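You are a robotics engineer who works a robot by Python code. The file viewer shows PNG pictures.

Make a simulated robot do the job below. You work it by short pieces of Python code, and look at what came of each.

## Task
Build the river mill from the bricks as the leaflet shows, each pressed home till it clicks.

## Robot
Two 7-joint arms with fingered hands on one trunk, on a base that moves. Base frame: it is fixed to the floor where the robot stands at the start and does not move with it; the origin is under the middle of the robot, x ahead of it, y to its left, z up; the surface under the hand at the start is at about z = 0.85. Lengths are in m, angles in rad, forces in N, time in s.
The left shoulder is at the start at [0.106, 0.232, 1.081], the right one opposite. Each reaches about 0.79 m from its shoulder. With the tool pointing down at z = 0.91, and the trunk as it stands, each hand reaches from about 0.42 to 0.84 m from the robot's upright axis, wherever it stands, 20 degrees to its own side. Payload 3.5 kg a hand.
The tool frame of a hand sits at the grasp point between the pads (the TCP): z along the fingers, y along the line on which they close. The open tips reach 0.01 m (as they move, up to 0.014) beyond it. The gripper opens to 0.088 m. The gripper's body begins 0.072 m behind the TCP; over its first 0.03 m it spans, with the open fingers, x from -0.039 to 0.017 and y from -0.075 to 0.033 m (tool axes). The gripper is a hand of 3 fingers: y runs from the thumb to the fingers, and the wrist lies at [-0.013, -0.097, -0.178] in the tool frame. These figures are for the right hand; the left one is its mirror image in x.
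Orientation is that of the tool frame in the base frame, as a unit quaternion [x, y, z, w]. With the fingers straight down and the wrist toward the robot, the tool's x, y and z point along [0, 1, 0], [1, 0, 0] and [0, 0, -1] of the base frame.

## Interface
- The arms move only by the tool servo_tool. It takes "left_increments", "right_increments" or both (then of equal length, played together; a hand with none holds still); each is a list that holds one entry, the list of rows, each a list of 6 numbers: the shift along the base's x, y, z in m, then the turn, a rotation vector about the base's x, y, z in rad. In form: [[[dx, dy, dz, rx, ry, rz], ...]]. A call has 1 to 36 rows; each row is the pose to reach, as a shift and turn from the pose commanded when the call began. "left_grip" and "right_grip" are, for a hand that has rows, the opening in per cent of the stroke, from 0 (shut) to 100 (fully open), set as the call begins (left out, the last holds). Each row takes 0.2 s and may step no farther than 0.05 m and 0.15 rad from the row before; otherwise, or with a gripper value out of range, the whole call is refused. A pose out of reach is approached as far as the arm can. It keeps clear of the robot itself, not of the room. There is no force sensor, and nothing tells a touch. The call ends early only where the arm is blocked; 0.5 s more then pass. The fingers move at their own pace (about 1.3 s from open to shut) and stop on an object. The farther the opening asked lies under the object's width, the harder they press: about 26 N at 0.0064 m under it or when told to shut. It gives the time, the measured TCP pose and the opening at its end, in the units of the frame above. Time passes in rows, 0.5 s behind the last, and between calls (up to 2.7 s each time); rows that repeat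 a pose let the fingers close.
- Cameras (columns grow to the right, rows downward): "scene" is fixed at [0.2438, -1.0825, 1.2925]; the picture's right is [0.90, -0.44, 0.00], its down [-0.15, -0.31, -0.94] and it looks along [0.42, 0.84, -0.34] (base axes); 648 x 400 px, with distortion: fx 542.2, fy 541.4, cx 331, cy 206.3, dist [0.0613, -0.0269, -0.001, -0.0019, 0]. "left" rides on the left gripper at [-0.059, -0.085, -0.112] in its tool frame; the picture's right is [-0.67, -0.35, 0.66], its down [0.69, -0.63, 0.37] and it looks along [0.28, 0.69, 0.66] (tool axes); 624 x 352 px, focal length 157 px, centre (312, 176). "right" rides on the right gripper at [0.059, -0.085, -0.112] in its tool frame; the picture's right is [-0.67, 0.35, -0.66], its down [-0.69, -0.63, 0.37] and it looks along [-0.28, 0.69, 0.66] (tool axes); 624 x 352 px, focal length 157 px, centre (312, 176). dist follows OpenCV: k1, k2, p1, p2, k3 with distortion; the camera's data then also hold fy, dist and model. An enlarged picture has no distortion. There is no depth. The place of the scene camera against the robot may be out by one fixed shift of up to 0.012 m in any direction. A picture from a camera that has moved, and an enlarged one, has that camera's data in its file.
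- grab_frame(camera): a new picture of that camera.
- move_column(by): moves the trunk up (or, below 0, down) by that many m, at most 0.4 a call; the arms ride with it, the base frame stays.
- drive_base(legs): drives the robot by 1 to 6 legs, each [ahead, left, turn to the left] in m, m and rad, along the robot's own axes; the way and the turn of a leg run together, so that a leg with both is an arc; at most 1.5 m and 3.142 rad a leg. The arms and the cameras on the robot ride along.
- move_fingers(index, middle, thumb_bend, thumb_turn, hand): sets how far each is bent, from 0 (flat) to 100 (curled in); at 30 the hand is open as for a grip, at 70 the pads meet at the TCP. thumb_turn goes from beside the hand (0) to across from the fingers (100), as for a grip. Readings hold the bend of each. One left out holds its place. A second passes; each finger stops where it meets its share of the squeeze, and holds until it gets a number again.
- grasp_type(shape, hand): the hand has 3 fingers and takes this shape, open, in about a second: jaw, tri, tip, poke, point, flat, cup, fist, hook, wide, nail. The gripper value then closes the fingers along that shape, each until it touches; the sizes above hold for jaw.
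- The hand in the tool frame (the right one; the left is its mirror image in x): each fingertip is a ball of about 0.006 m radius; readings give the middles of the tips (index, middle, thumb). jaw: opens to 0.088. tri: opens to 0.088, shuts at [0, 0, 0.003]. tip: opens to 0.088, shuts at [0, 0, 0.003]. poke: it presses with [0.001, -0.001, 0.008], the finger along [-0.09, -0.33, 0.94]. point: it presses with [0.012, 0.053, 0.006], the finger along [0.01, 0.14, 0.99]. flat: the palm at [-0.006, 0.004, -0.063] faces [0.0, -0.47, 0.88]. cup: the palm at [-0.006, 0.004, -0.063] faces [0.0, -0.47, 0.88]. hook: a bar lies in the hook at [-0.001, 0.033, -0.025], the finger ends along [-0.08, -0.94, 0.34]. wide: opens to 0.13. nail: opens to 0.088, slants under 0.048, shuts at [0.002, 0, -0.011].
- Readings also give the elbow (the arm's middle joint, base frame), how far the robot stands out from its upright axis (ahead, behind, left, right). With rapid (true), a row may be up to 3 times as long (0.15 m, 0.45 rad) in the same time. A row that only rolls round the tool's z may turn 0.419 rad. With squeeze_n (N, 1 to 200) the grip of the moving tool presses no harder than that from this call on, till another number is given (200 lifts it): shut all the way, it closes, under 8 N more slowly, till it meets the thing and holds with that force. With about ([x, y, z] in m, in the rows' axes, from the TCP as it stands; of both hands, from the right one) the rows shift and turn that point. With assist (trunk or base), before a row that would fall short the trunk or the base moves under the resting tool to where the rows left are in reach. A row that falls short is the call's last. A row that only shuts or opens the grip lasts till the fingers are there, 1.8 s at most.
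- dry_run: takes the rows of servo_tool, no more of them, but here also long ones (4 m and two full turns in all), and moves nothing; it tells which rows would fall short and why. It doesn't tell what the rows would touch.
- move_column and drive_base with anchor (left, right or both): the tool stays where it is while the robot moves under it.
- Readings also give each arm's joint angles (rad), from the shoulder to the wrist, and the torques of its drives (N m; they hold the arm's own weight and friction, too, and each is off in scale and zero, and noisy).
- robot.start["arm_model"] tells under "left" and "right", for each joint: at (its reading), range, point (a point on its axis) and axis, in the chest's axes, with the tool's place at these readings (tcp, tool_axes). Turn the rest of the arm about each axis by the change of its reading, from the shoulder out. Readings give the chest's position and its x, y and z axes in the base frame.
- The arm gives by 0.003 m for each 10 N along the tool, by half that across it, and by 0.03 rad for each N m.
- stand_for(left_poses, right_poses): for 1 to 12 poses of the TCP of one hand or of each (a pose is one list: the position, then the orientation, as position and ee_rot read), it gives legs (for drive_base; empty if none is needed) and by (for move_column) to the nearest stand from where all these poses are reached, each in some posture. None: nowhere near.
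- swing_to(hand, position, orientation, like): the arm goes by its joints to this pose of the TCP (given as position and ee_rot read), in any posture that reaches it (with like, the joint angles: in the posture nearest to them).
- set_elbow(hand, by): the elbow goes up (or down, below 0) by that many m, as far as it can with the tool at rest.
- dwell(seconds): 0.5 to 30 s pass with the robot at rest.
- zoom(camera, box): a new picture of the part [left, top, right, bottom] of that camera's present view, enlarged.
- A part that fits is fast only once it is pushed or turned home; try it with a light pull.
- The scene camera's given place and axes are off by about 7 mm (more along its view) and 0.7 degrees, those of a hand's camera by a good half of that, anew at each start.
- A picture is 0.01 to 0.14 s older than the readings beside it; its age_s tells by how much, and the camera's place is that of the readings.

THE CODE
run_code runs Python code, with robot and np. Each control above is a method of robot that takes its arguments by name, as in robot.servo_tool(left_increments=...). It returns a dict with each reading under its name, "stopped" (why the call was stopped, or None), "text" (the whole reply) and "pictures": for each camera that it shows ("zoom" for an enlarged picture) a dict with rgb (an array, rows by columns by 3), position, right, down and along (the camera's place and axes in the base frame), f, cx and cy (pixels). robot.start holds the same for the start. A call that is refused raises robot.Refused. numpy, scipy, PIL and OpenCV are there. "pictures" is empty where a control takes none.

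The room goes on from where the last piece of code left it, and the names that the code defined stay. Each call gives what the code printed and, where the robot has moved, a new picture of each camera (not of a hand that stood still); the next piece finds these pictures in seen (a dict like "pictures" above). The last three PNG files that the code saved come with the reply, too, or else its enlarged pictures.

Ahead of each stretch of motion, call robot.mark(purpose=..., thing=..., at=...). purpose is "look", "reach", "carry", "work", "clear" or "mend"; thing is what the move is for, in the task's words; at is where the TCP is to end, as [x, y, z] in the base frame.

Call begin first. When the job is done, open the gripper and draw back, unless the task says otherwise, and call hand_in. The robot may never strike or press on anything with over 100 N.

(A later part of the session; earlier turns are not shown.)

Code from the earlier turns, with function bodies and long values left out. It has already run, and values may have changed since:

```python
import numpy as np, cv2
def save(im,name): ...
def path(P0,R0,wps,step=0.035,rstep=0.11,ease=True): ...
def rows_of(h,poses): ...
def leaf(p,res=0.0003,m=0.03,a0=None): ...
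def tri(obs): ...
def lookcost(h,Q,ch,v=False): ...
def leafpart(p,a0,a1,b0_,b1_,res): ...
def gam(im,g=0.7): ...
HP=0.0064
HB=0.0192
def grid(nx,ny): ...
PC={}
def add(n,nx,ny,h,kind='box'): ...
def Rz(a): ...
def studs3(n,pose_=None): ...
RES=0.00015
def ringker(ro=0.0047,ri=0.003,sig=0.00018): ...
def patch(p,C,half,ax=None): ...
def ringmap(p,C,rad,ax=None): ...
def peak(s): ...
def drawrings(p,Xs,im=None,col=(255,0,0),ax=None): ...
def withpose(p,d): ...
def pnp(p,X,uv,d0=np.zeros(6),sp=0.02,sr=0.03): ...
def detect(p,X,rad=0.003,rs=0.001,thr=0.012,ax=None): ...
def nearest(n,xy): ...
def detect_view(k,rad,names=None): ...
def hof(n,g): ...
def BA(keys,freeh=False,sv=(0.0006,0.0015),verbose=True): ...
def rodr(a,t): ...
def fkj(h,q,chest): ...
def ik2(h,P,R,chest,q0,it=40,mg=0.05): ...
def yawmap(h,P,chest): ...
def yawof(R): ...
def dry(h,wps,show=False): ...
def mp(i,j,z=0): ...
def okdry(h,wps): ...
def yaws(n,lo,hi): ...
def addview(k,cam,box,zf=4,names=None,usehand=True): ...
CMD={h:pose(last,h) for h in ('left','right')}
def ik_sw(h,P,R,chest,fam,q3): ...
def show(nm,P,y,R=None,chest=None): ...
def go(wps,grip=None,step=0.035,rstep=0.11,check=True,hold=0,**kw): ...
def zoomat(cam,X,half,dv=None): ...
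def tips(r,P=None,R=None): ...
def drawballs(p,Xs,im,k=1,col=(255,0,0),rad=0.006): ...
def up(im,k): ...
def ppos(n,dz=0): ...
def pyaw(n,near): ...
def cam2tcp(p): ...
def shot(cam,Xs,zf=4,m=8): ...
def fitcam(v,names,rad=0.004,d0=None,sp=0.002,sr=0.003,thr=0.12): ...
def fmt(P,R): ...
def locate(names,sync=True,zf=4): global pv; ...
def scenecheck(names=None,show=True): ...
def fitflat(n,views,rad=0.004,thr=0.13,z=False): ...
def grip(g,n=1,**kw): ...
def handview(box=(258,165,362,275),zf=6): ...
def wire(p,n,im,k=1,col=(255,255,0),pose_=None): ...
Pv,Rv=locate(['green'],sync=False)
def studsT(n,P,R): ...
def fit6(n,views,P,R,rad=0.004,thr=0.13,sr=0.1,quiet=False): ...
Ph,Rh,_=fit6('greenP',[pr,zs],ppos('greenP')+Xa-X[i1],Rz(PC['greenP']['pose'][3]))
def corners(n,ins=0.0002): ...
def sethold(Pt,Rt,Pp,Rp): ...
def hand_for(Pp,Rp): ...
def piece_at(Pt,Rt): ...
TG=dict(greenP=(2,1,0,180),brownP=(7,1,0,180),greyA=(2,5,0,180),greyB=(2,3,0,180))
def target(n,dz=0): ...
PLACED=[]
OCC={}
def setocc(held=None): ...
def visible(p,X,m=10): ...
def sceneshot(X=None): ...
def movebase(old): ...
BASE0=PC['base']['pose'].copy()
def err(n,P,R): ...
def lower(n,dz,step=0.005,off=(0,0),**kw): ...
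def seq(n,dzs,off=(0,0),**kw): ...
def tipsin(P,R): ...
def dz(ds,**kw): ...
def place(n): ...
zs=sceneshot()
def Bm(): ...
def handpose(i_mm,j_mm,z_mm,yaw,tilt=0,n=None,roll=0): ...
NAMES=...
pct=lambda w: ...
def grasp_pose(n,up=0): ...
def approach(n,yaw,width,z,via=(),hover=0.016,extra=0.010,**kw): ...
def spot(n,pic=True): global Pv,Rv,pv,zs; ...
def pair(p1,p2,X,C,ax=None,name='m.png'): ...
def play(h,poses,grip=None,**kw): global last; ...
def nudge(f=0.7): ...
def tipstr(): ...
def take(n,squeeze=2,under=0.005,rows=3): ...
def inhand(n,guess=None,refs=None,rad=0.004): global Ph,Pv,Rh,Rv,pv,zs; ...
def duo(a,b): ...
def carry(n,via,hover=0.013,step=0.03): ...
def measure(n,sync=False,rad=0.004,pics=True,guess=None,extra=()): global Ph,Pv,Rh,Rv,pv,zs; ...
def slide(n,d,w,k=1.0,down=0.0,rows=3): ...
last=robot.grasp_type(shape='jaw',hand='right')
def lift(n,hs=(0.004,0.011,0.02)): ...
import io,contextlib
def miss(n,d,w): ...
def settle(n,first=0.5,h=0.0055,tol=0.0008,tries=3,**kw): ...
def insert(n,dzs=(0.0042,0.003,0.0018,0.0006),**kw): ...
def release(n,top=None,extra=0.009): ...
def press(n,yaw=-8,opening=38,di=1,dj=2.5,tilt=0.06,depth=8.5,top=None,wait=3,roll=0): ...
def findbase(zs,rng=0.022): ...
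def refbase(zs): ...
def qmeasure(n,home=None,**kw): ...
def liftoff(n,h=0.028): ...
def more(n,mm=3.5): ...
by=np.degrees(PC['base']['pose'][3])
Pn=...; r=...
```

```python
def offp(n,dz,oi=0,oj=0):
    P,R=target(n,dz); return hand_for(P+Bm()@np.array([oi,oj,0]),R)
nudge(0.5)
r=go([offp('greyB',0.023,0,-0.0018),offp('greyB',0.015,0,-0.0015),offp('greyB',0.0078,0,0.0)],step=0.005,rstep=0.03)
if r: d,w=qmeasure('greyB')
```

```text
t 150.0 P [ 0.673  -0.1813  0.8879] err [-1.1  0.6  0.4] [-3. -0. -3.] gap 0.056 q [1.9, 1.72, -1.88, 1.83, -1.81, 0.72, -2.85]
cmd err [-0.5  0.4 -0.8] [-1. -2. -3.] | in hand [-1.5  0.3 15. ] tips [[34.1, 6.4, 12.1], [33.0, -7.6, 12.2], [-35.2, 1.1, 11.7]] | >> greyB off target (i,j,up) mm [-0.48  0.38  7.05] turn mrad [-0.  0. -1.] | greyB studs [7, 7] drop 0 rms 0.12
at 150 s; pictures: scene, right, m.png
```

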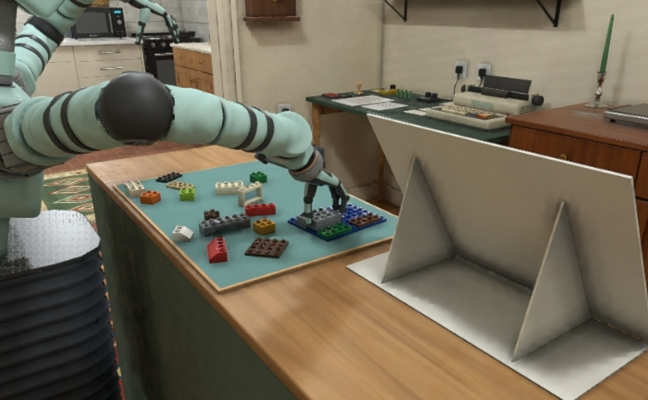

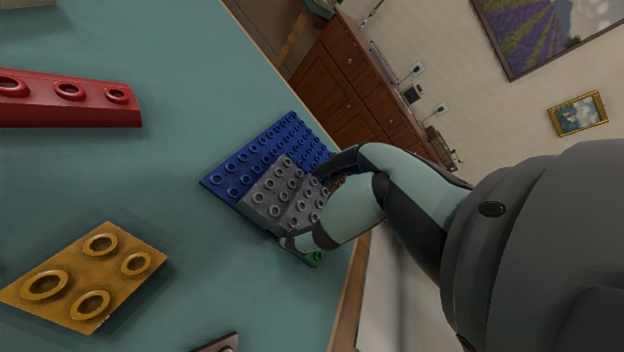

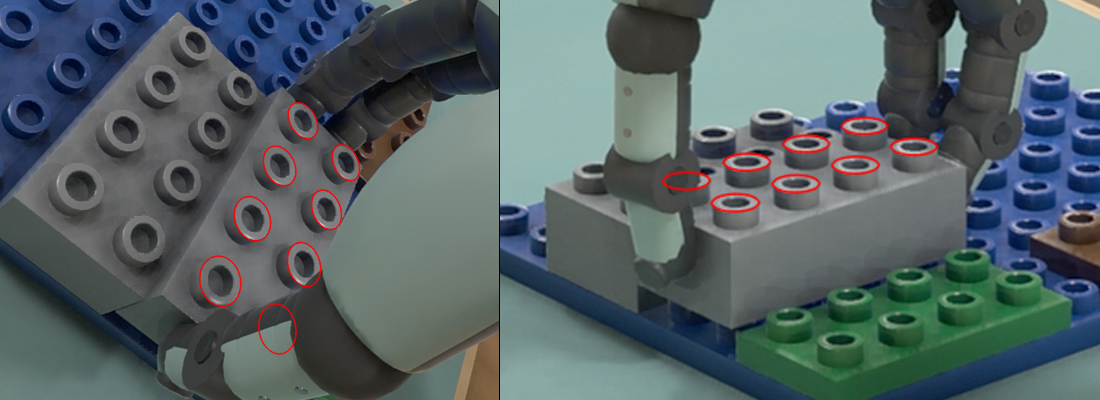

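```python
d,w=insert('greyB',(0.0056,0.0042,0.003,0.0018,0.0008))
```

```text
t 151.5 P [ 0.675  -0.1827  0.8814] err [ 0.9 -0.8  0.2] [-3. -0. -3.] gap 0.0563 q [1.88, 1.71, -1.89, 1.82, -1.81, 0.7, -2.84]
cmd err [-0.1  0.3 -0.6] [-1. -2. -3.] | in hand [-1.6  0.4 12.6] tips [[34.0, 6.6, 9.6], [33.5, -7.5, 9.2], [-35.3, 1.3, 9.3]] | >> greyB off target (i,j,up) mm [-0.   -0.03  3.55] turn mrad [-3.  1. -2.] | greyB studs [7, 7] drop 0 rms 0.17
at 151 s; pictures: scene, right, m.png
```

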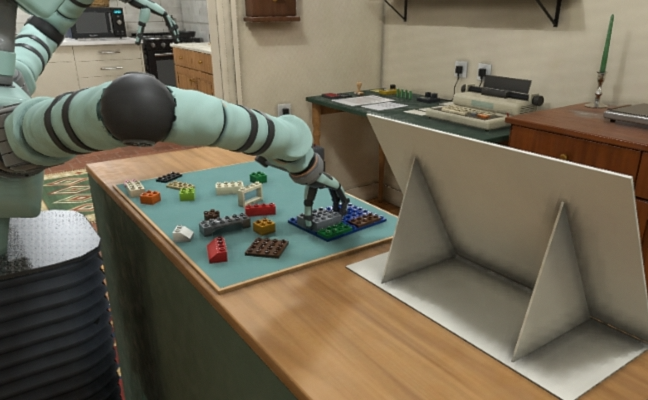

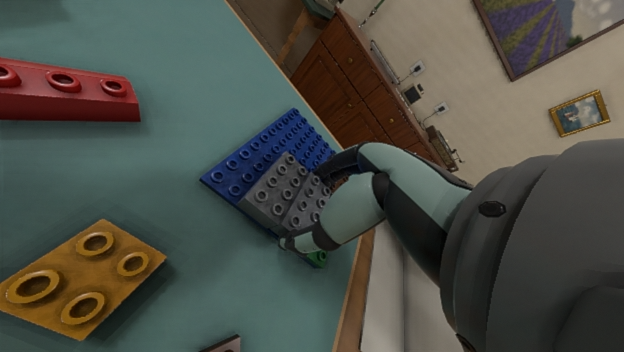

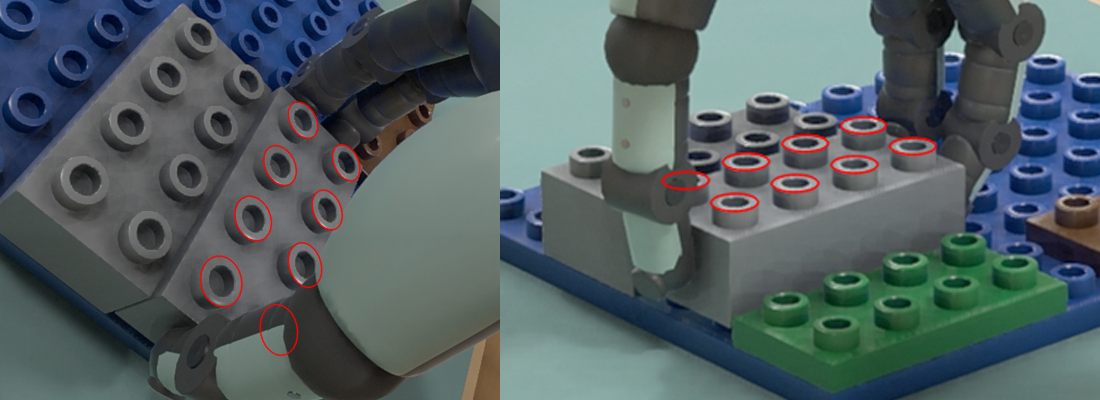

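```python
robot.mark(purpose='mend',thing='base plate',at=CMD['right'][0].tolist())
P0,R0=CMD['right']; C=ppos('base'); ps=[]
for t in np.linspace(0,1,6)[1:]:
    Q=Rz(np.radians(-9)*t); ps.append((C+Q@(P0-C),Q@R0))
r=play('right',ps)
old=PC['base']['pose'].copy(); PC['base']['pose'][3]-=np.radians(5); movebase(old)
d,w=qmeasure('greyB',home=0.0035); print(np.degrees(PC['base']['pose'][3]),PC['base']['pose'][:2])
```

```text
t 152.9 P [ 0.6709 -0.1753  0.8817] err [ 0.4 -0.4  0.5] [-0.  2. -1.] gap 0.0565 q [1.89, 1.7, -1.88, 1.89, -2.05, 0.8, -2.52]
BASE MOVED [-1.   2.2 -0.   2.7] | cmd err [ 0.8  0.4 -0. ] [ 2. -2. -2.] | in hand [-2.9 -0.1 13. ] tips [[35.0, 5.4, 10.1], [33.4, -8.7, 9.6], [-34.9, 4.4, 11.4]] | >> greyB off target (i,j,up) mm [-0.08 -0.06  3.62] turn mrad [-4.  3. -2.] | greyB studs [7, 7] drop 0 rms 0.3
9.335661079054201 [ 0.71638654 -0.15331849]
at 153 s; pictures: scene, right, m.png
```

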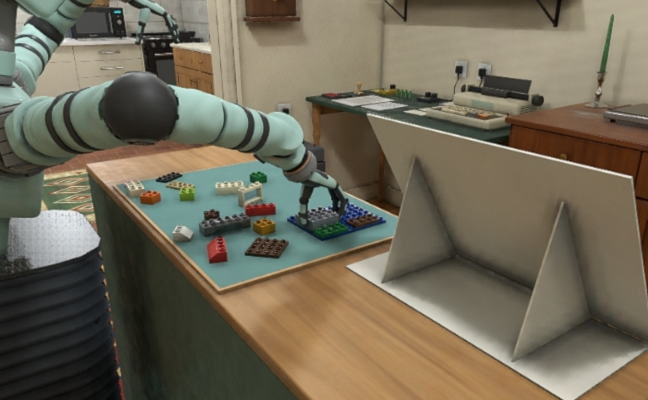

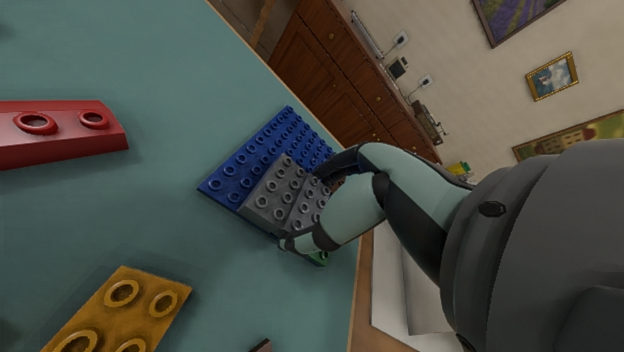

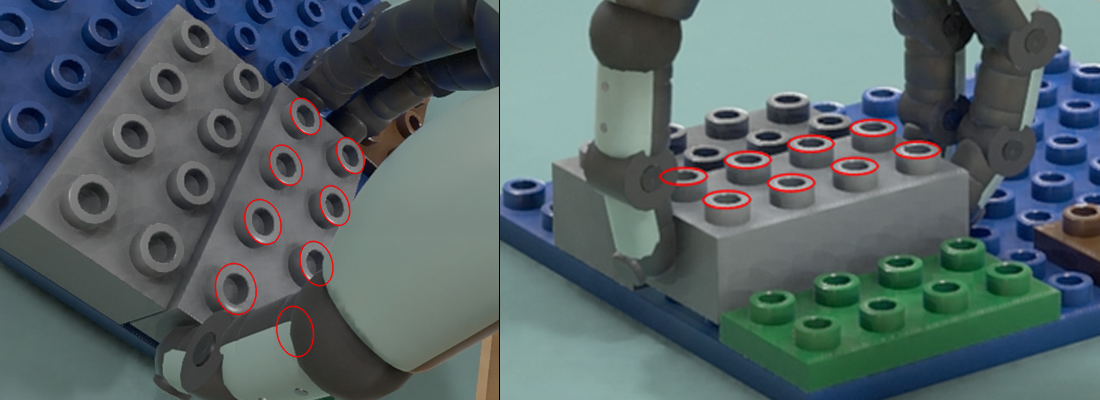

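```python
def press(n,yaw=-8,opening=42,di=0,dj=2.0,tilt=0.02,depth=10.5,top=None,wait=3,roll=0):
    top=(PC[n]['h'] if top is None else top)*1000; P0,R0=CMD['right']
    H=handpose(di,dj,top+21.5,yaw,tilt,n,roll); ps=path(P0,R0,[H],0.01,0.1,ease=False); ps+=[H]*max(0,wait-len(ps))
    zs_=np.arange(top+18,top+12-depth+0.5,-3.0).tolist()+[top+12-depth]
    ps+=[handpose(di,dj,z,yaw,tilt,n,roll) for z in zs_]
    r=play('right',ps,opening); print('torque q1',r['right_joint torques'][0])
    return qmeasure(n,home=0.0002)
def finish(n,d,h=0.028):
    if d[2]>0.00015: d,w=more(n)
    return liftoff(n,h) if d[2]<0.00022 else False
release('greyB'); d,w=press('greyB'); ok=finish('greyB',d)
```

```text
t 155.3 P [ 0.6705 -0.1737  0.9069] err [-0.   1.2  0.2] [-0.  2. -2.] gap 0.0712 q [1.94, 1.73, -1.84, 1.89, -2.01, 0.87, -2.6]
t 157.8 P [ 0.671  -0.1727  0.8959] err [-0.3  2.2 10.7] [-0. -8.  2.] gap 0.0351 q [1.9, 1.7, -1.84, 1.93, -2.18, 0.89, -2.41]
torque q1 -2.32
BASE MOVED [-0.3 -0.2  0.  -3. ] | cmd err [-0.7  1.9  9.7] [-1. -9.  1.] | in hand [-3.9 -0.4 30.4] tips [[28.4, 4.9, 27.6], [21.2, -8.4, 28.4], [-18.5, 7.6, 27.8]] | >> greyB off target (i,j,up) mm [-0.07  0.05 -0.02] turn mrad [ 4. -0.  3.] | greyB studs [4, 5] drop 0 rms 0.18
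t 159.3 P [ 0.6709 -0.1739  0.913 ] err [-0.4  1.  -0.2] [-3.  0.  2.] gap 0.0264 q [1.94, 1.72, -1.82, 1.93, -2.14, 0.95, -2.48]
BASE search 0.198 [-2.4 -1.  10.5] | BASE MOVED [-0.2 -0.3  0.   3.8] | cmd err [-0.8  0.4 -1. ] [-0. -2.  2.] | in hand [-4.4 -2.7 47.6] tips [[23.5, 5.9, 44.8], [21.4, -8.4, 44.9], [-17.3, 6.5, 44.2]] | >> greyB off target (i,j,up) mm [-0.07 -0.01  0.01] turn mrad [-0. -0.  1.] | greyB studs [7, 8] drop 0 rms 0.2
greyB HOME
at 159 s; pictures: scene, right, m.png
```

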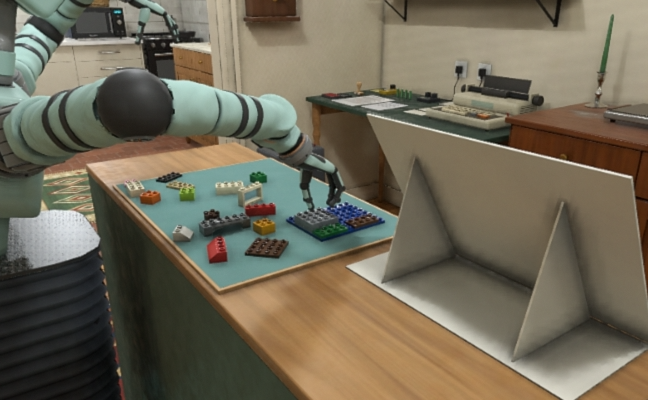

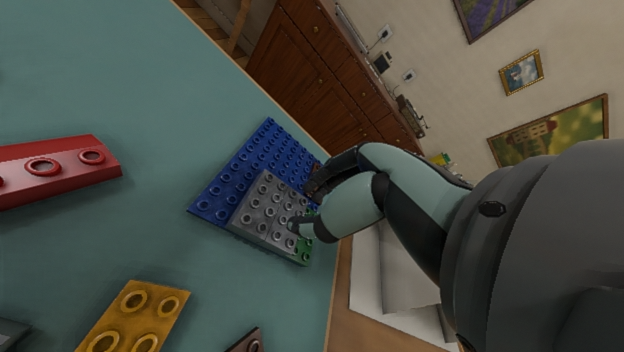

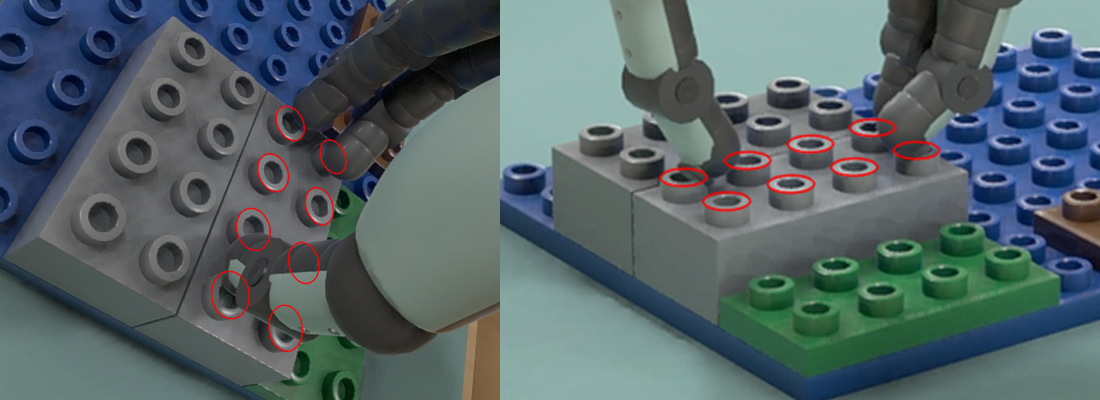

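```python
TG.update(yellow=(6,1,HP,90),white=(8,1,HP,90),pink=(1,1,HP,90),arch=(7,4,0,180),tanP=(7,4,HB,0),window=(2,2.5,HB,180),creamA=(2,5,HB,0),creamB=(2,5,2*HB,180),
  brown44=(2,4,3*HB,0),redA=(3,4,3*HB+HP,90),redB=(1,4,3*HB+HP,-90),blackP=(2,4,4*HB+HP,90),orange=(2,5,4*HB+2*HP,0),round=(8,7,0,0),green=(8,7,HB,0),lime=(8,7,2*HB,0))
def aim(n,toolyaw):
    """pick the symmetric target turn that leaves the tool near toolyaw (degrees, against the base plate)"""
    pc=PC[n]; i,j,z,a=TG[n]; stepa=360 if pc['kind']=='slope' else (90 if pc['nx']==pc['ny'] else 180); best=None
    for b in range(0,360,stepa):
        TG[n]=(i,j,z,a+b); y=np.degrees(yawof(hand_for(*target(n))[1])-PC['base']['pose'][3]); e_=abs((y-toolyaw+180)%360-180)
        if best is None or e_<best[0]: best=(e_,a+b)
    TG[n]=(i,j,z,best[1]%360); print('aim',TG[n],'off',round(best[0],1))
def quiet(fn,*a,keep=('in hand','tips','MOVED','NOT','STOP','hand P'),**kw):
    f=io.StringIO()
    try:
        with contextlib.redirect_stdout(f): out=fn(*a,**kw)
    except Exception:
        print(f.getvalue()); raise
    print(' | '.join(l for l in f.getvalue().split('\n') if any(k in l for k in keep))); return out
def fetch(n,squeeze=5,under=0.006,f=0.6):
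    if not quiet(spot,n): return False
    nudge(f); r=take(n,squeeze=squeeze,under=under)
    return bool(r) and quiet(lift,n,keep=('in hand','NOT',n+' studs'))>=2
Pn,Rn=CMD['right']
r=approach('yellow',-76,0.032,0.016,via=[(Pn+[-0.03,0.01,0.012],-15)],hover=0.022,extra=0.009,dx=0.003)
ok=r and fetch('yellow'); print(ok)
```

```text
t 162.8 P [ 0.5684 -0.1326  0.8955] err [-0.7  2.3 -0.6] [ 4.  0. -0.] gap 0.0377 q [2.1, 1.42, -1.93, 2.15, -2.46, 2.12, -1.31]
hand P [ 568.7 -133.   895.5] yaw -76.40 tilt mrad [6.3 1.6] | cmd err [-0.4  1.9 -0.6] [ 6.  2. -1.] | tips vs piece (tool x,y,-up) [[7.9, 24.3, -33.6], [-6.4, 23.1, -34.8], [3.5, -28.5, -34.3]]
t 163.9 P [ 0.569  -0.1343  0.8748] err [-0.2  0.5  0.7] [-2.  4.  3.] gap 0.0377 q [2.05, 1.4, -1.93, 2.15, -2.48, 2.08, -1.26]
t 165.1 P [ 0.5689 -0.1343  0.8749] err [-0.3  0.5  0.8] [-2.  4.  3.] gap 0.0281 q [2.05, 1.4, -1.93, 2.15, -2.48, 2.08, -1.26]
tips [[5.2, 19.7, 3.5], [-9.2, 19.7, 2.3], [0.8, -20.2, 2.0]]
yellow studs [3, 3] drop 0 rms 0.44 P [ 564.5 -135.4  876.6] yaw -165.34 up [-18. -16.] sd [0.2 0.1 0.  4.9 6.6 3.8] | in hand [-3.   0.5 16. ] tips in piece [[-8.2, 19.2, 12.4], [6.2, 19.0, 14.0], [-4.5, -20.8, 13.7]] cmd err [-1.8  0.6 -1.6]
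True
at 166 s; pictures: scene, right, m.png
```

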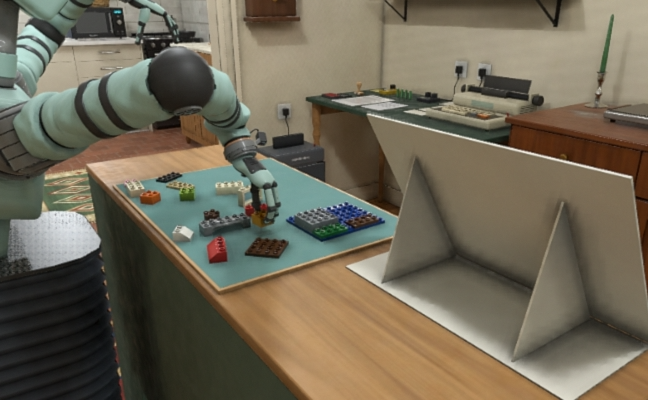

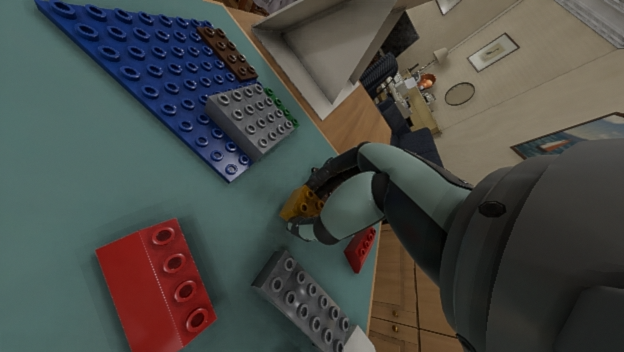

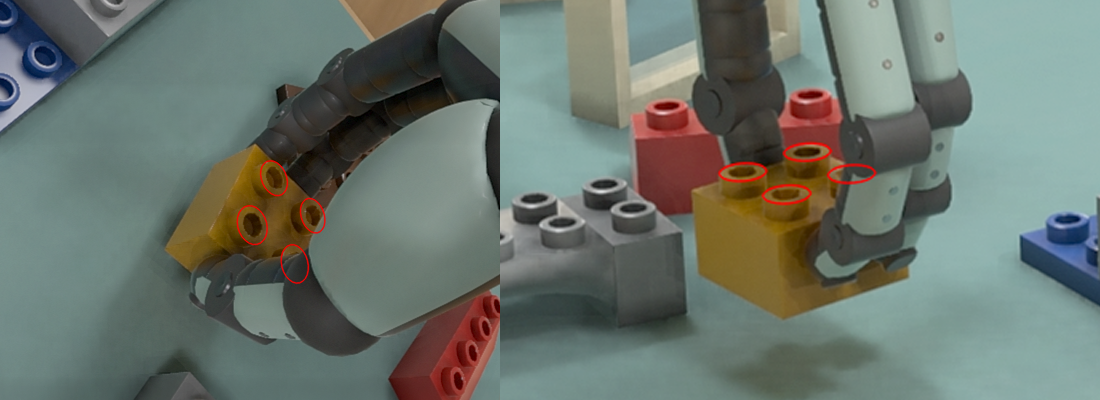

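```python
def settle(n,first=0.5,h=0.0058,tol=0.0011,tries=2,**kw):
    nudge(first); lower(n,h); d,w=qmeasure(n,**kw)
    for k in range(tries):
        if miss(n,d,w)<tol: break
        nudge(0.6); play('right',[hand_for(*target(n,h))]); d,w=qmeasure(n,**kw)
    return d,w
def engaged(n,d,w): return d[2]<0.0040 and miss(n,d,w)<0.0005
def setdown(n,via,hover=0.012,ins=(0.0044,0.0032,0.002),**kw):
    r=carry(n,via,hover=hover)
    if not r or r.get('bad'): return False
    qmeasure(n,pics=False,**kw); d,w=settle(n,**kw)
    if miss(n,d,w)>0.0013: print('NOT LINED UP'); return False
    d,w=insert(n,ins,**kw); return engaged(n,d,w)
aim('yellow',-90); Pn,Rn=CMD['right']
ok=setdown('yellow',[(Pn+[0.02,-0.005,0.024],Rn)]); print(ok)
```

```text
aim (6, 1, 0.0064, 180) off 1.0
t 168.4 P [ 0.7385 -0.1985  0.8961] err [-2.3 -0.4 -2.7] [-1.  5. -0.] gap 0.0285 q [1.96, 1.14, -1.92, 1.25, -2.34, 1.9, -1.73]
cmd err [-1.9  0.5 -2.5] [-1.  2. -1.] | in hand [-3.3  0.5 15.9] tips [[8.5, -19.2, 12.4], [-5.9, -18.9, 14.0], [4.1, 22.3, 14.2]] | >> yellow off target (i,j,up) mm [-2.11  0.78  9.55] turn mrad [-5. 22. -8.] | yellow studs [3, 3] drop 0 rms 0.14
t 169.1 P [ 0.7398 -0.1997  0.893 ] err [-1.  -1.5  0.4] [-0. -3.  1.] gap 0.0289 q [1.95, 1.15, -1.9, 1.28, -2.35, 1.87, -1.69]
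cmd err [-0.5  0.6 -0.4] [-2. -4.  1.] | in hand [-3.8  0.6 15.6] tips [[8.8, -18.1, 13.2], [-5.5, -19.3, 14.0], [4.1, 22.3, 14.1]] | >> yellow off target (i,j,up) mm [-0.8   0.63  5.65] turn mrad [-17.  31.   4.] | yellow studs [3, 3] drop 0 rms 0.19
t 169.8 P [ 0.7417 -0.1988  0.891 ] err [ 0.9 -0.6  2. ] [-0. -3.  1.] gap 0.0289 q [1.94, 1.15, -1.9, 1.27, -2.35, 1.87, -1.69]
cmd err [0.9 1.2 1.4] [-2. -4.  0.] | in hand [-3.9  0.6 15.1] tips [[9.0, -18.1, 12.7], [-5.3, -19.2, 13.5], [4.2, 22.4, 13.6]] | >> yellow off target (i,j,up) mm [0.48 0.9  4.27] turn mrad [-16.  33.   5.] | yellow studs [3, 3] drop 0 rms 0.12
False
at 170 s; pictures: scene, right, m.png
```

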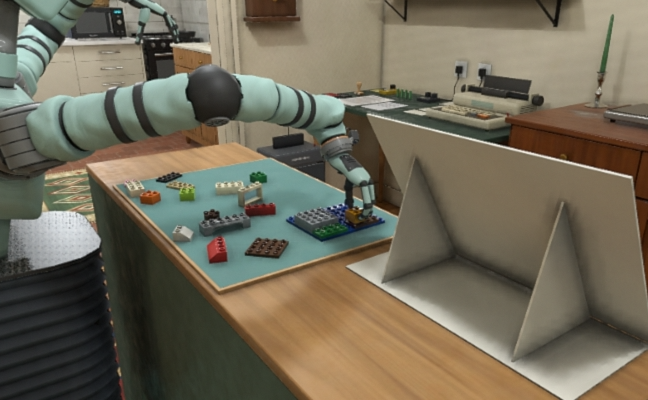

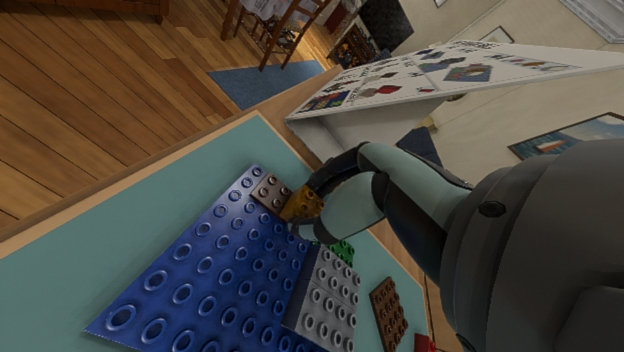

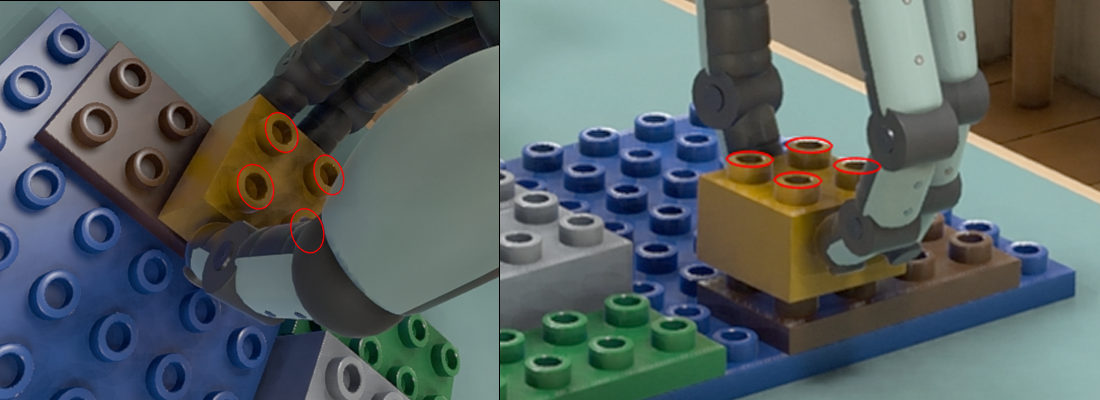

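```python
def ease(n,d,w,down=0.002,k=0.8,**kw):
    P0,R0=CMD['right']; B=Bm(); Q=Rz(-w[2]*k); P1=Ph+Q@(P0-Ph)-B@np.r_[d[:2],0]*k
    play('right',[(P1,Q@R0),(P1-[0,0,down/2],Q@R0),(P1-[0,0,down],Q@R0)]); return qmeasure(n,**kw)
d,w=ease('yellow',d,w); print(engaged('yellow',d,w))
```

```text
t 170.5 P [ 0.7419 -0.1991  0.8907] err [ 1.  -0.9  3.7] [-0. -3.  3.] gap 0.0292 q [1.94, 1.15, -1.9, 1.26, -2.35, 1.87, -1.69]
cmd err [0.9 0.9 3.1] [-1. -4.  3.] | in hand [-4.   0.2 14.9] tips [[9.0, -18.5, 12.4], [-5.3, -19.6, 13.2], [4.3, 22.0, 13.3]] | >> yellow off target (i,j,up) mm [0.51 1.   4.24] turn mrad [-13.  29.   7.] | yellow studs [3, 4] drop 0 rms 0.12
False
at 170 s; pictures: scene, m.png
```

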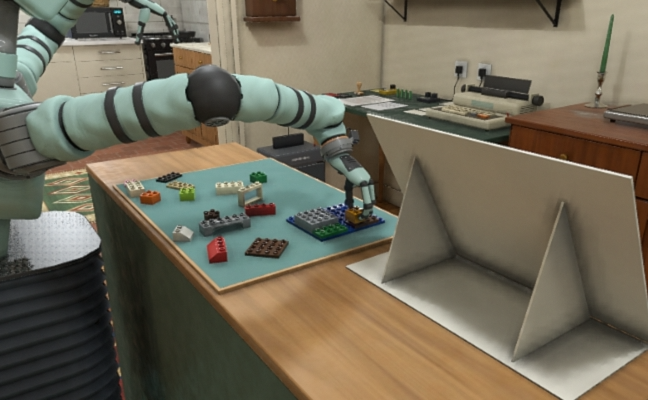

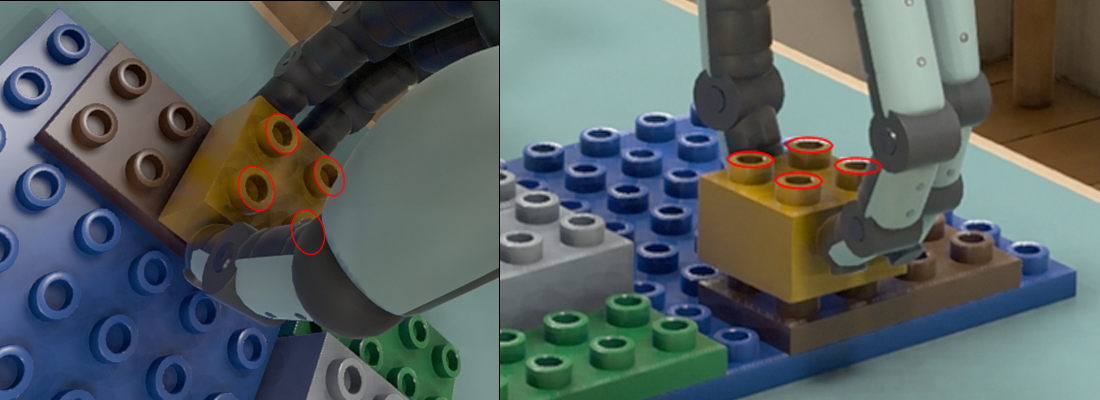

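```python
import inspect
d,w=qmeasure('yellow')
print({k:(v['nx'],v['ny'],v['h']) for k,v in PC.items()}); print(TG)
```

```text
cmd err [0.9 0.9 3.1] [-1. -4.  3.] | in hand [-4.   0.2 14.9] tips [[9.1, -18.5, 12.4], [-5.3, -19.6, 13.2], [4.3, 22.0, 13.3]] | >> yellow off target (i,j,up) mm [0.5  1.   4.24] turn mrad [-14.  29.   7.] | yellow studs [3, 4] drop 0 rms 0.14
{'base': (10, 8, 0.0064), 'greenP': (4, 2, 0.0064), 'brownP': (4, 2, 0.0064), 'blackP': (4, 2, 0.0064), 'tanP': (4, 2, 0.0064), 'pink': (2, 2, 0.0064), 'brown44': (4, 4, 0.0064), 'creamA': (4, 2, 0.0192), 'creamB': (4, 2, 0.0192), 'greyA': (4, 2, 0.0192), 'greyB': (4, 2, 0.0192), 'orange': (2, 2, 0.0192), 'lime': (2, 2, 0.0192), 'green': (2, 2, 0.0192), 'yellow': (2, 2, 0.0192), 'round': (2, 2, 0.0192), 'window': (4, 1, 0.0384), 'arch': (6, 2, 0.0192), 'redA': (4, 2, 0.0192), 'redB': (4, 2, 0.0192), 'white': (2, 2, 0.0192)}
{'greenP': (2, 1, 0, 180), 'brownP': (7, 1, 0, 180), 'greyA': (2, 5, 0, 180), 'greyB': (2, 3, 0, 0), 'yellow': (6, 1, 0.0064, 180), 'white': (8, 1, 0.0064, 90), 'pink': (1, 1, 0.0064, 90), 'arch': (7, 4, 0, 180), 'tanP': (7, 4, 0.0192, 0), 'window': (2, 2.5, 0.0192, 180), 'creamA': (2, 5, 0.0192, 0), 'creamB': (2, 5, 0.0384, 180), 'brown44': (2, 4, 0.0576, 0), 'redA': (3, 4, 0.064, 90), 'redB': (1, 4, 0.064, -90), 'blackP': (2, 4, 0.0832, 90), 'orange': (2, 5, 0.0896, 0), 'round': (8, 7, 0, 0), 'green': (8, 7, 0.0192, 0), 'lime': (8, 7, 0.0384, 0)}
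at 170 s; pictures: m.png
```

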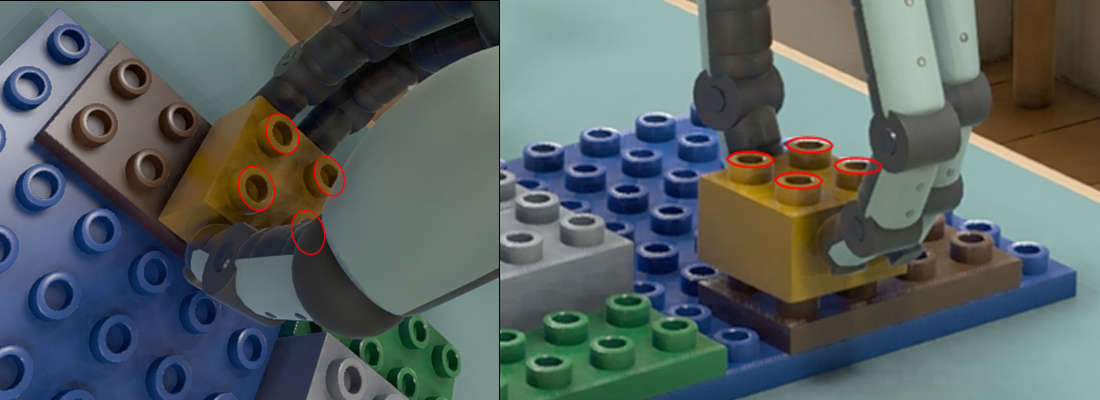

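```python
robot.mark(purpose='carry',thing=NAMES['yellow'],at=hand_for(*target('yellow'))[0].tolist())
P0,R0=CMD['right']
play('right',[(P0+[0,0,0.002],R0),(P0+[0.0002,0,0.004],R0)]); d,w=qmeasure('yellow')
```

```text
t 171.0 P [ 0.7418 -0.1987  0.891 ] err [ 0.7 -0.5  0. ] [-0. -3.  3.] gap 0.0294 q [1.94, 1.15, -1.9, 1.26, -2.35, 1.87, -1.7]
cmd err [ 1.7 -0.3  0.4] [-1. -3.  4.] | in hand [-4.   0.4 15.5] tips [[9.1, -18.3, 13.0], [-5.2, -19.5, 13.8], [4.3, 22.1, 13.9]] | >> yellow off target (i,j,up) mm [ 1.19 -0.57  5.03] turn mrad [-20.  39.  10.] | yellow studs [3, 4] drop 0 rms 0.21
at 171 s; pictures: scene, m.png
```

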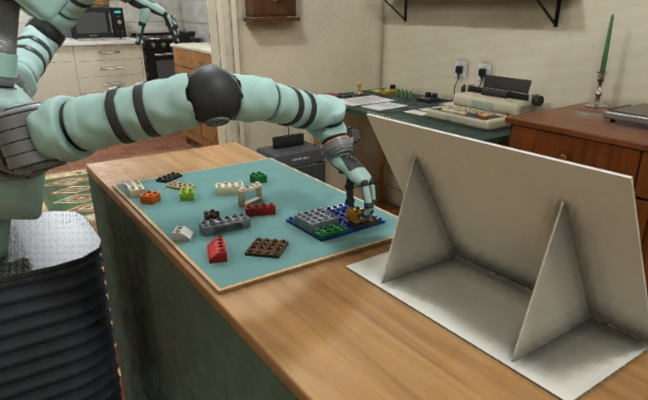

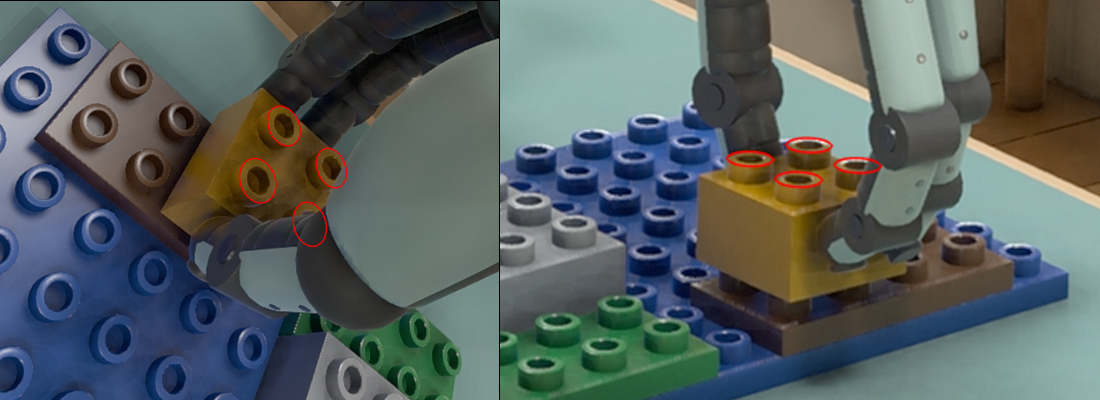

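```python
nudge(0.85); play('right',[hand_for(*target('yellow',0.0049))]); d,w=qmeasure('yellow')
```

```text
t 171.7 P [ 0.7396 -0.1991  0.8921] err [-1.4 -0.5  0.7] [-2.  2.  2.] gap 0.0294 q [1.94, 1.18, -1.88, 1.3, -2.35, 1.85, -1.65]
cmd err [0.  1.  0.6] [-1.  1.  2.] | in hand [-4.   0.4 15.5] tips [[8.4, -18.6, 13.0], [-5.9, -19.7, 13.3], [3.9, 21.8, 14.5]] | >> yellow off target (i,j,up) mm [0.22 0.91 5.54] turn mrad [-2.  0.  3.] | yellow studs [3, 3] drop 0 rms 0.12
at 172 s; pictures: scene, m.png
```

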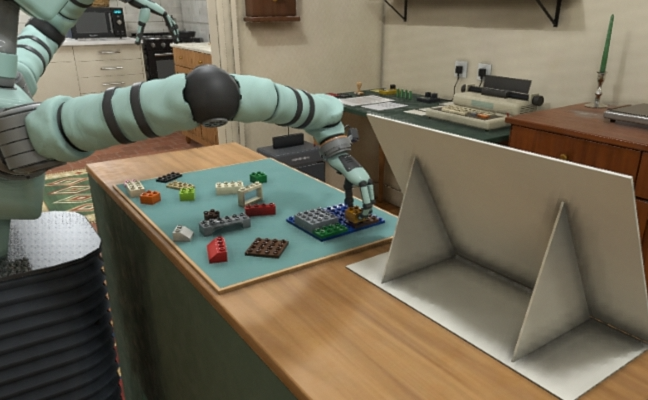

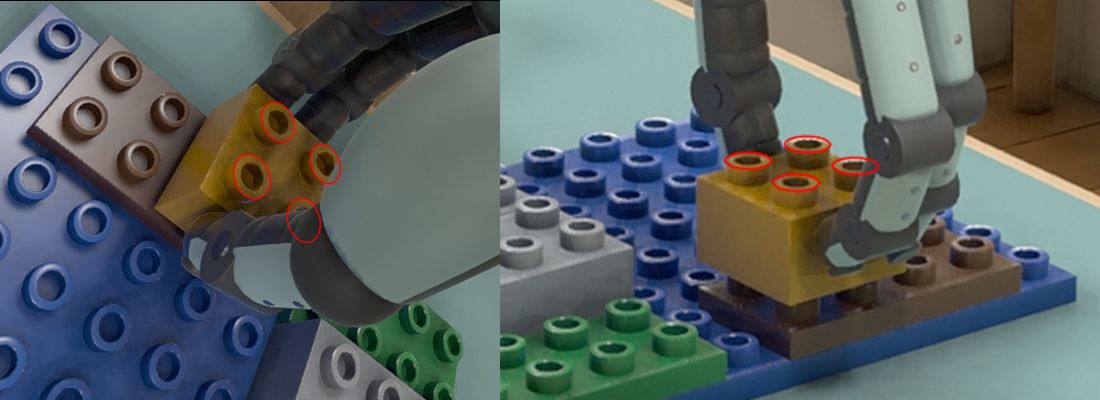

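```python
P0,R0=CMD['right']; sh=-Bm()@np.r_[d[:2],0]*0.8
play('right',[(P0+sh+[0,0,-0.0005],R0),(P0+sh+[0,0,-0.0013],R0),(P0+sh+[0,0,-0.0022],R0)]); d,w=qmeasure('yellow')
```

```text
t 172.6 P [ 0.739  -0.1978  0.891 ] err [-1.9  1.6  1.8] [-2.  2.  2.] gap 0.0294 q [1.94, 1.18, -1.88, 1.31, -2.35, 1.85, -1.64]
cmd err [-1.1  2.1  1.9] [-1.  1.  2.] | in hand [-4.   0.3 15.5] tips [[8.4, -18.7, 13.0], [-5.9, -19.7, 13.3], [3.9, 21.8, 14.5]] | >> yellow off target (i,j,up) mm [-0.92  1.55  4.61] turn mrad [-0.  0.  1.] | yellow studs [3, 3] drop 0 rms 0.18
at 173 s; pictures: scene, m.png
```

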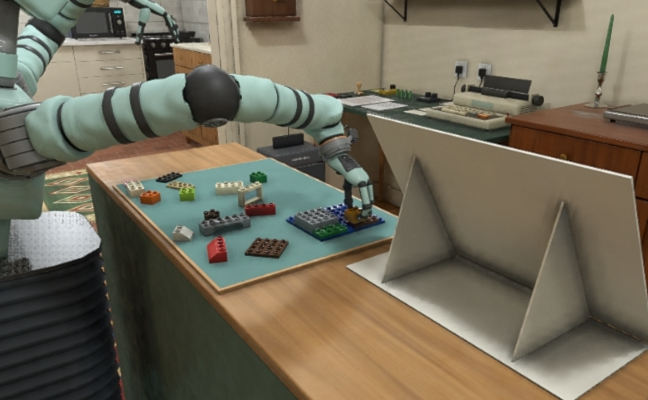

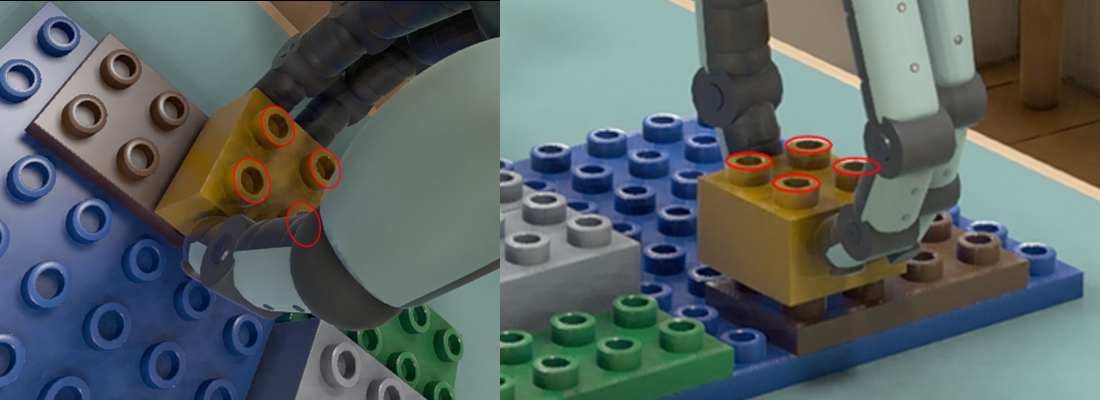

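```python
slide('yellow',d,w,k=0.9,down=0.0002,rows=2); d,w=qmeasure('yellow')
```

```text
t 173.5 P [ 0.7408 -0.1991  0.8899] err [-1.2  1.5  0.9] [-2.  4.  3.] gap 0.0273 q [1.94, 1.18, -1.88, 1.3, -2.35, 1.84, -1.64]
cmd err [-1.1  1.9  1.4] [-1.  2.  2.] | in hand [-3.9  0.5 15.8] tips [[8.3, -18.6, 13.3], [-5.8, -19.6, 13.1], [3.6, 21.1, 12.9]] | >> yellow off target (i,j,up) mm [-0.04 -0.13  3.56] turn mrad [  7. -10.   0.] | yellow studs [3, 3] drop 0 rms 0.21
at 173 s; pictures: scene, m.png
```

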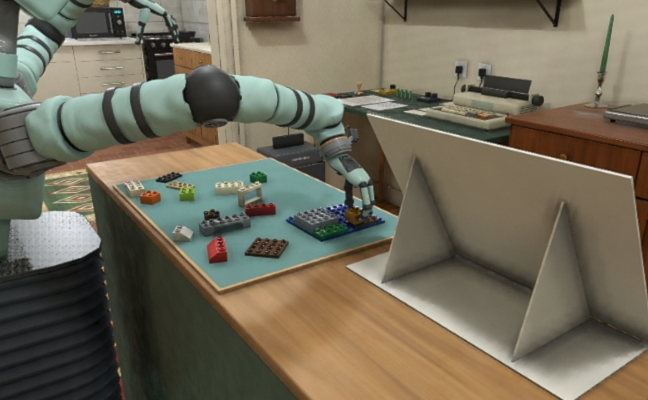

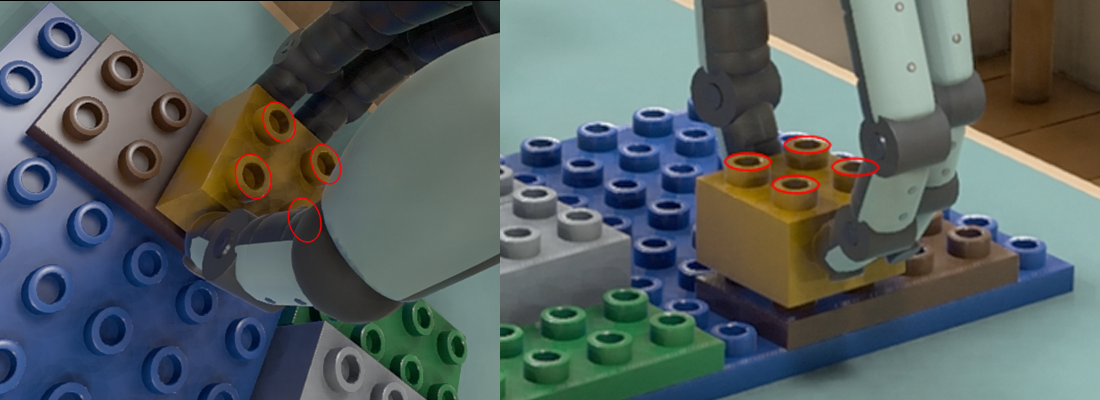

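```python
P0,R0=CMD['right']; play('right',[(P0-[0,0,0.0015],R0)])
release('yellow'); d,w=qmeasure('yellow',home=0.003)
```

```text
t 173.9 P [ 0.7411 -0.1987  0.8887] err [-0.9  1.9  1.2] [-2.  4.  1.] gap 0.0269 q [1.93, 1.18, -1.88, 1.3, -2.35, 1.84, -1.64]
t 176.3 P [ 0.7417 -0.1985  0.9159] err [-0.3  2.1  2.8] [-2.  4.  3.] gap 0.039 q [1.99, 1.19, -1.9, 1.3, -2.34, 1.88, -1.7]
cmd err [-0.5  1.7  2.2] [-2.  1.  2.] | in hand [-5.4  0.5 40.9] tips [[8.4, -26.9, 37.3], [-5.5, -26.1, 37.0], [4.9, 26.7, 37.6]] | >> yellow off target (i,j,up) mm [-0.16 -0.14  3.35] turn mrad [11.  6.  4.] | yellow studs [3, 3] drop 0 rms 0.29
at 176 s; pictures: scene, right, m.png
```

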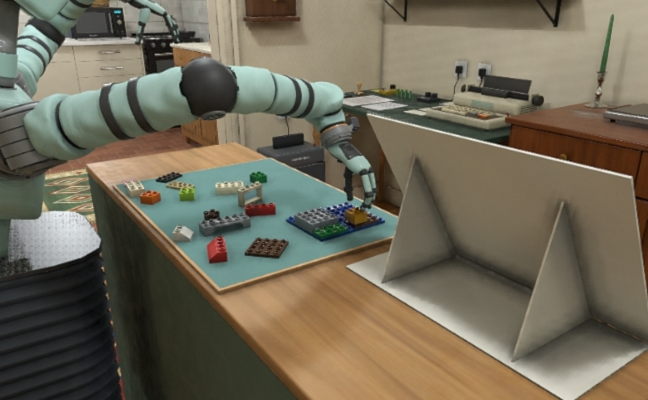

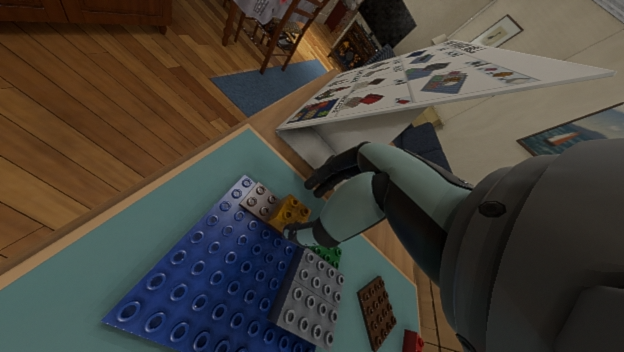

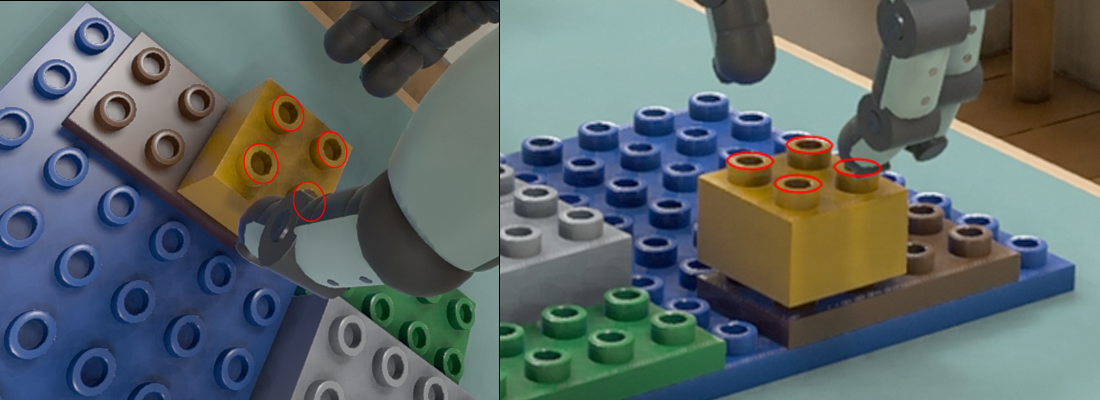

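```python
nudge(0.7); d,w=press('yellow',yaw=-90,opening=10,di=3,dj=0,tilt=0.04,depth=7,wait=3)
print((np.array(last['right_fingertips'])*1000).round(1).tolist(), ((tips(last,Pv,Rv)-Ph)@Bm()*1000).round(1).tolist())
```

```text
t 178.5 P [ 0.7402 -0.1985  0.902 ] err [-0.3  0.3  6.9] [ 4. -4. -2.] gap 0.0087 q [1.97, 1.15, -1.92, 1.29, -2.37, 1.88, -1.69]
torque q1 4.97
cmd err [-0.6  0.7  6.8] [ 2. -6. -3.] | in hand [-2.8 -0.5 31. ] tips [[7.0, -4.7, 28.9], [-7.2, -8.2, 29.9], [2.9, 4.5, 31.2]] | >> yellow off target (i,j,up) mm [-0.09  0.02 -0.01] turn mrad [-0. -1. -8.] | yellow studs [1, 1] drop 0 rms 0.0
[[4.4, 5.3, 2.4], [-9.8, 8.9, 1.4], [0.3, -3.8, -0.3]] [[7.0, -4.7, 28.9], [-7.2, -8.2, 29.9], [2.9, 4.5, 31.2]]
at 178 s; pictures: scene, right, m.png
```

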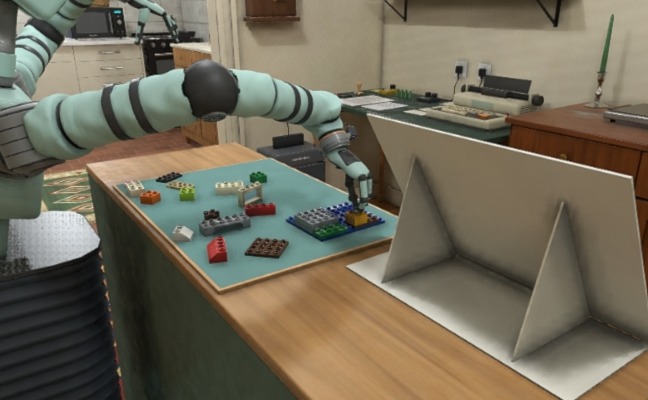

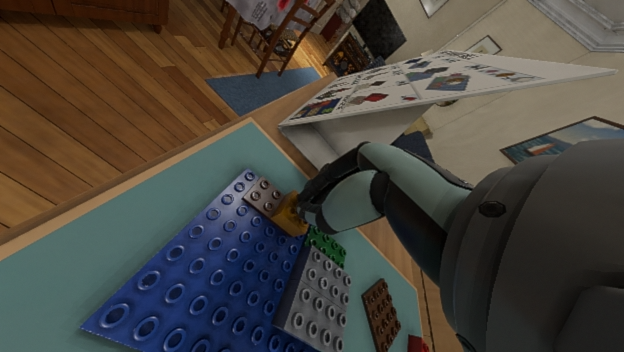

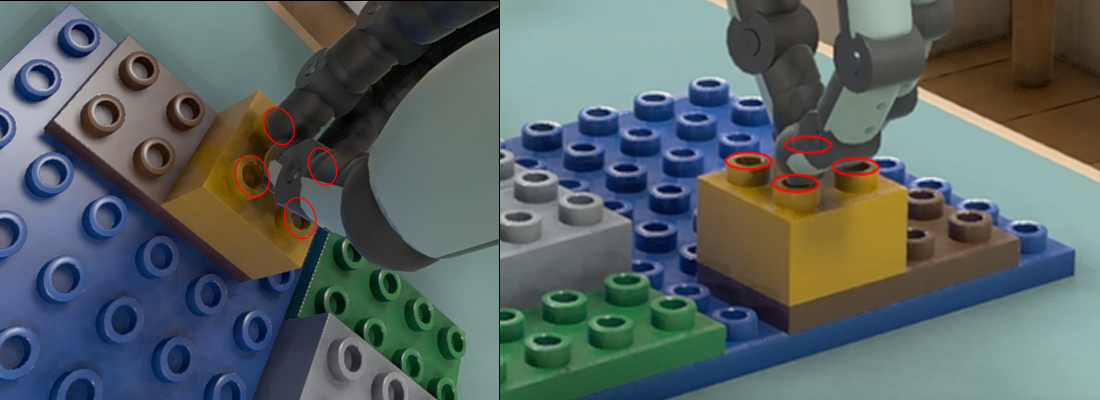

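```python
def liftoff(n,h=0.028,grip='auto'):
    robot.mark(purpose='clear',thing=NAMES[n],at=(CMD['right'][0]+[0,0,h]).tolist())
    t=np.array(last['right_fingertips']); sep=t[:2,1].mean()-t[2,1]-0.0123
    if grip=='auto': grip=pct(sep-0.001) if sep>0.012 else None
    P0,R0=CMD['right']; play('right',[(P0+[0,0,d],R0) for d in (0.005,0.010,0.016,0.023,h)],grip)
    d,w=qmeasure(n,home=0,pics=False); ok=abs(d[2])<0.00017 and np.abs(w).max()<0.012
    if ok: place(n); print(n,'HOME')
    else: print('NOT HOME')
    pair(pv,zs,studsT(n,Ph,Rh),Ph+[0,0,0.008],Rh)
    return ok
liftoff('yellow')
print(PC['white'], PC['base']['pose'])
```

```text
t 179.9 P [ 0.7395 -0.1977  0.9251] err [-1.   1.1  2. ] [2. 2. 0.] gap 0.0086 q [2.03, 1.16, -1.94, 1.28, -2.37, 1.93, -1.74]
cmd err [-0.3  1.5  0.7] [ 2.  3. -4.] | in hand [-3.  -0.4 52.9] tips [[8.4, -8.3, 49.1], [-5.7, -7.7, 49.7], [3.1, 11.8, 50.3]] | >> yellow off target (i,j,up) mm [-0.11 -0.04  0.03] turn mrad [ 0.  1. -2.] | yellow studs [3, 4] drop 0 rms 0.26
yellow HOME
{'nx': 2, 'ny': 2, 'h': 0.0192, 'kind': 'slope', 'studs': array([[-0.008,  0.008],
       [ 0.008,  0.008]]), 'pose': array([ 0.41743227, -0.0983756 ,  0.85813149,  1.12420757])} [ 0.71348351 -0.15482838  0.85813154  0.17418858]
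at 180 s; pictures: scene, right, m.png
```

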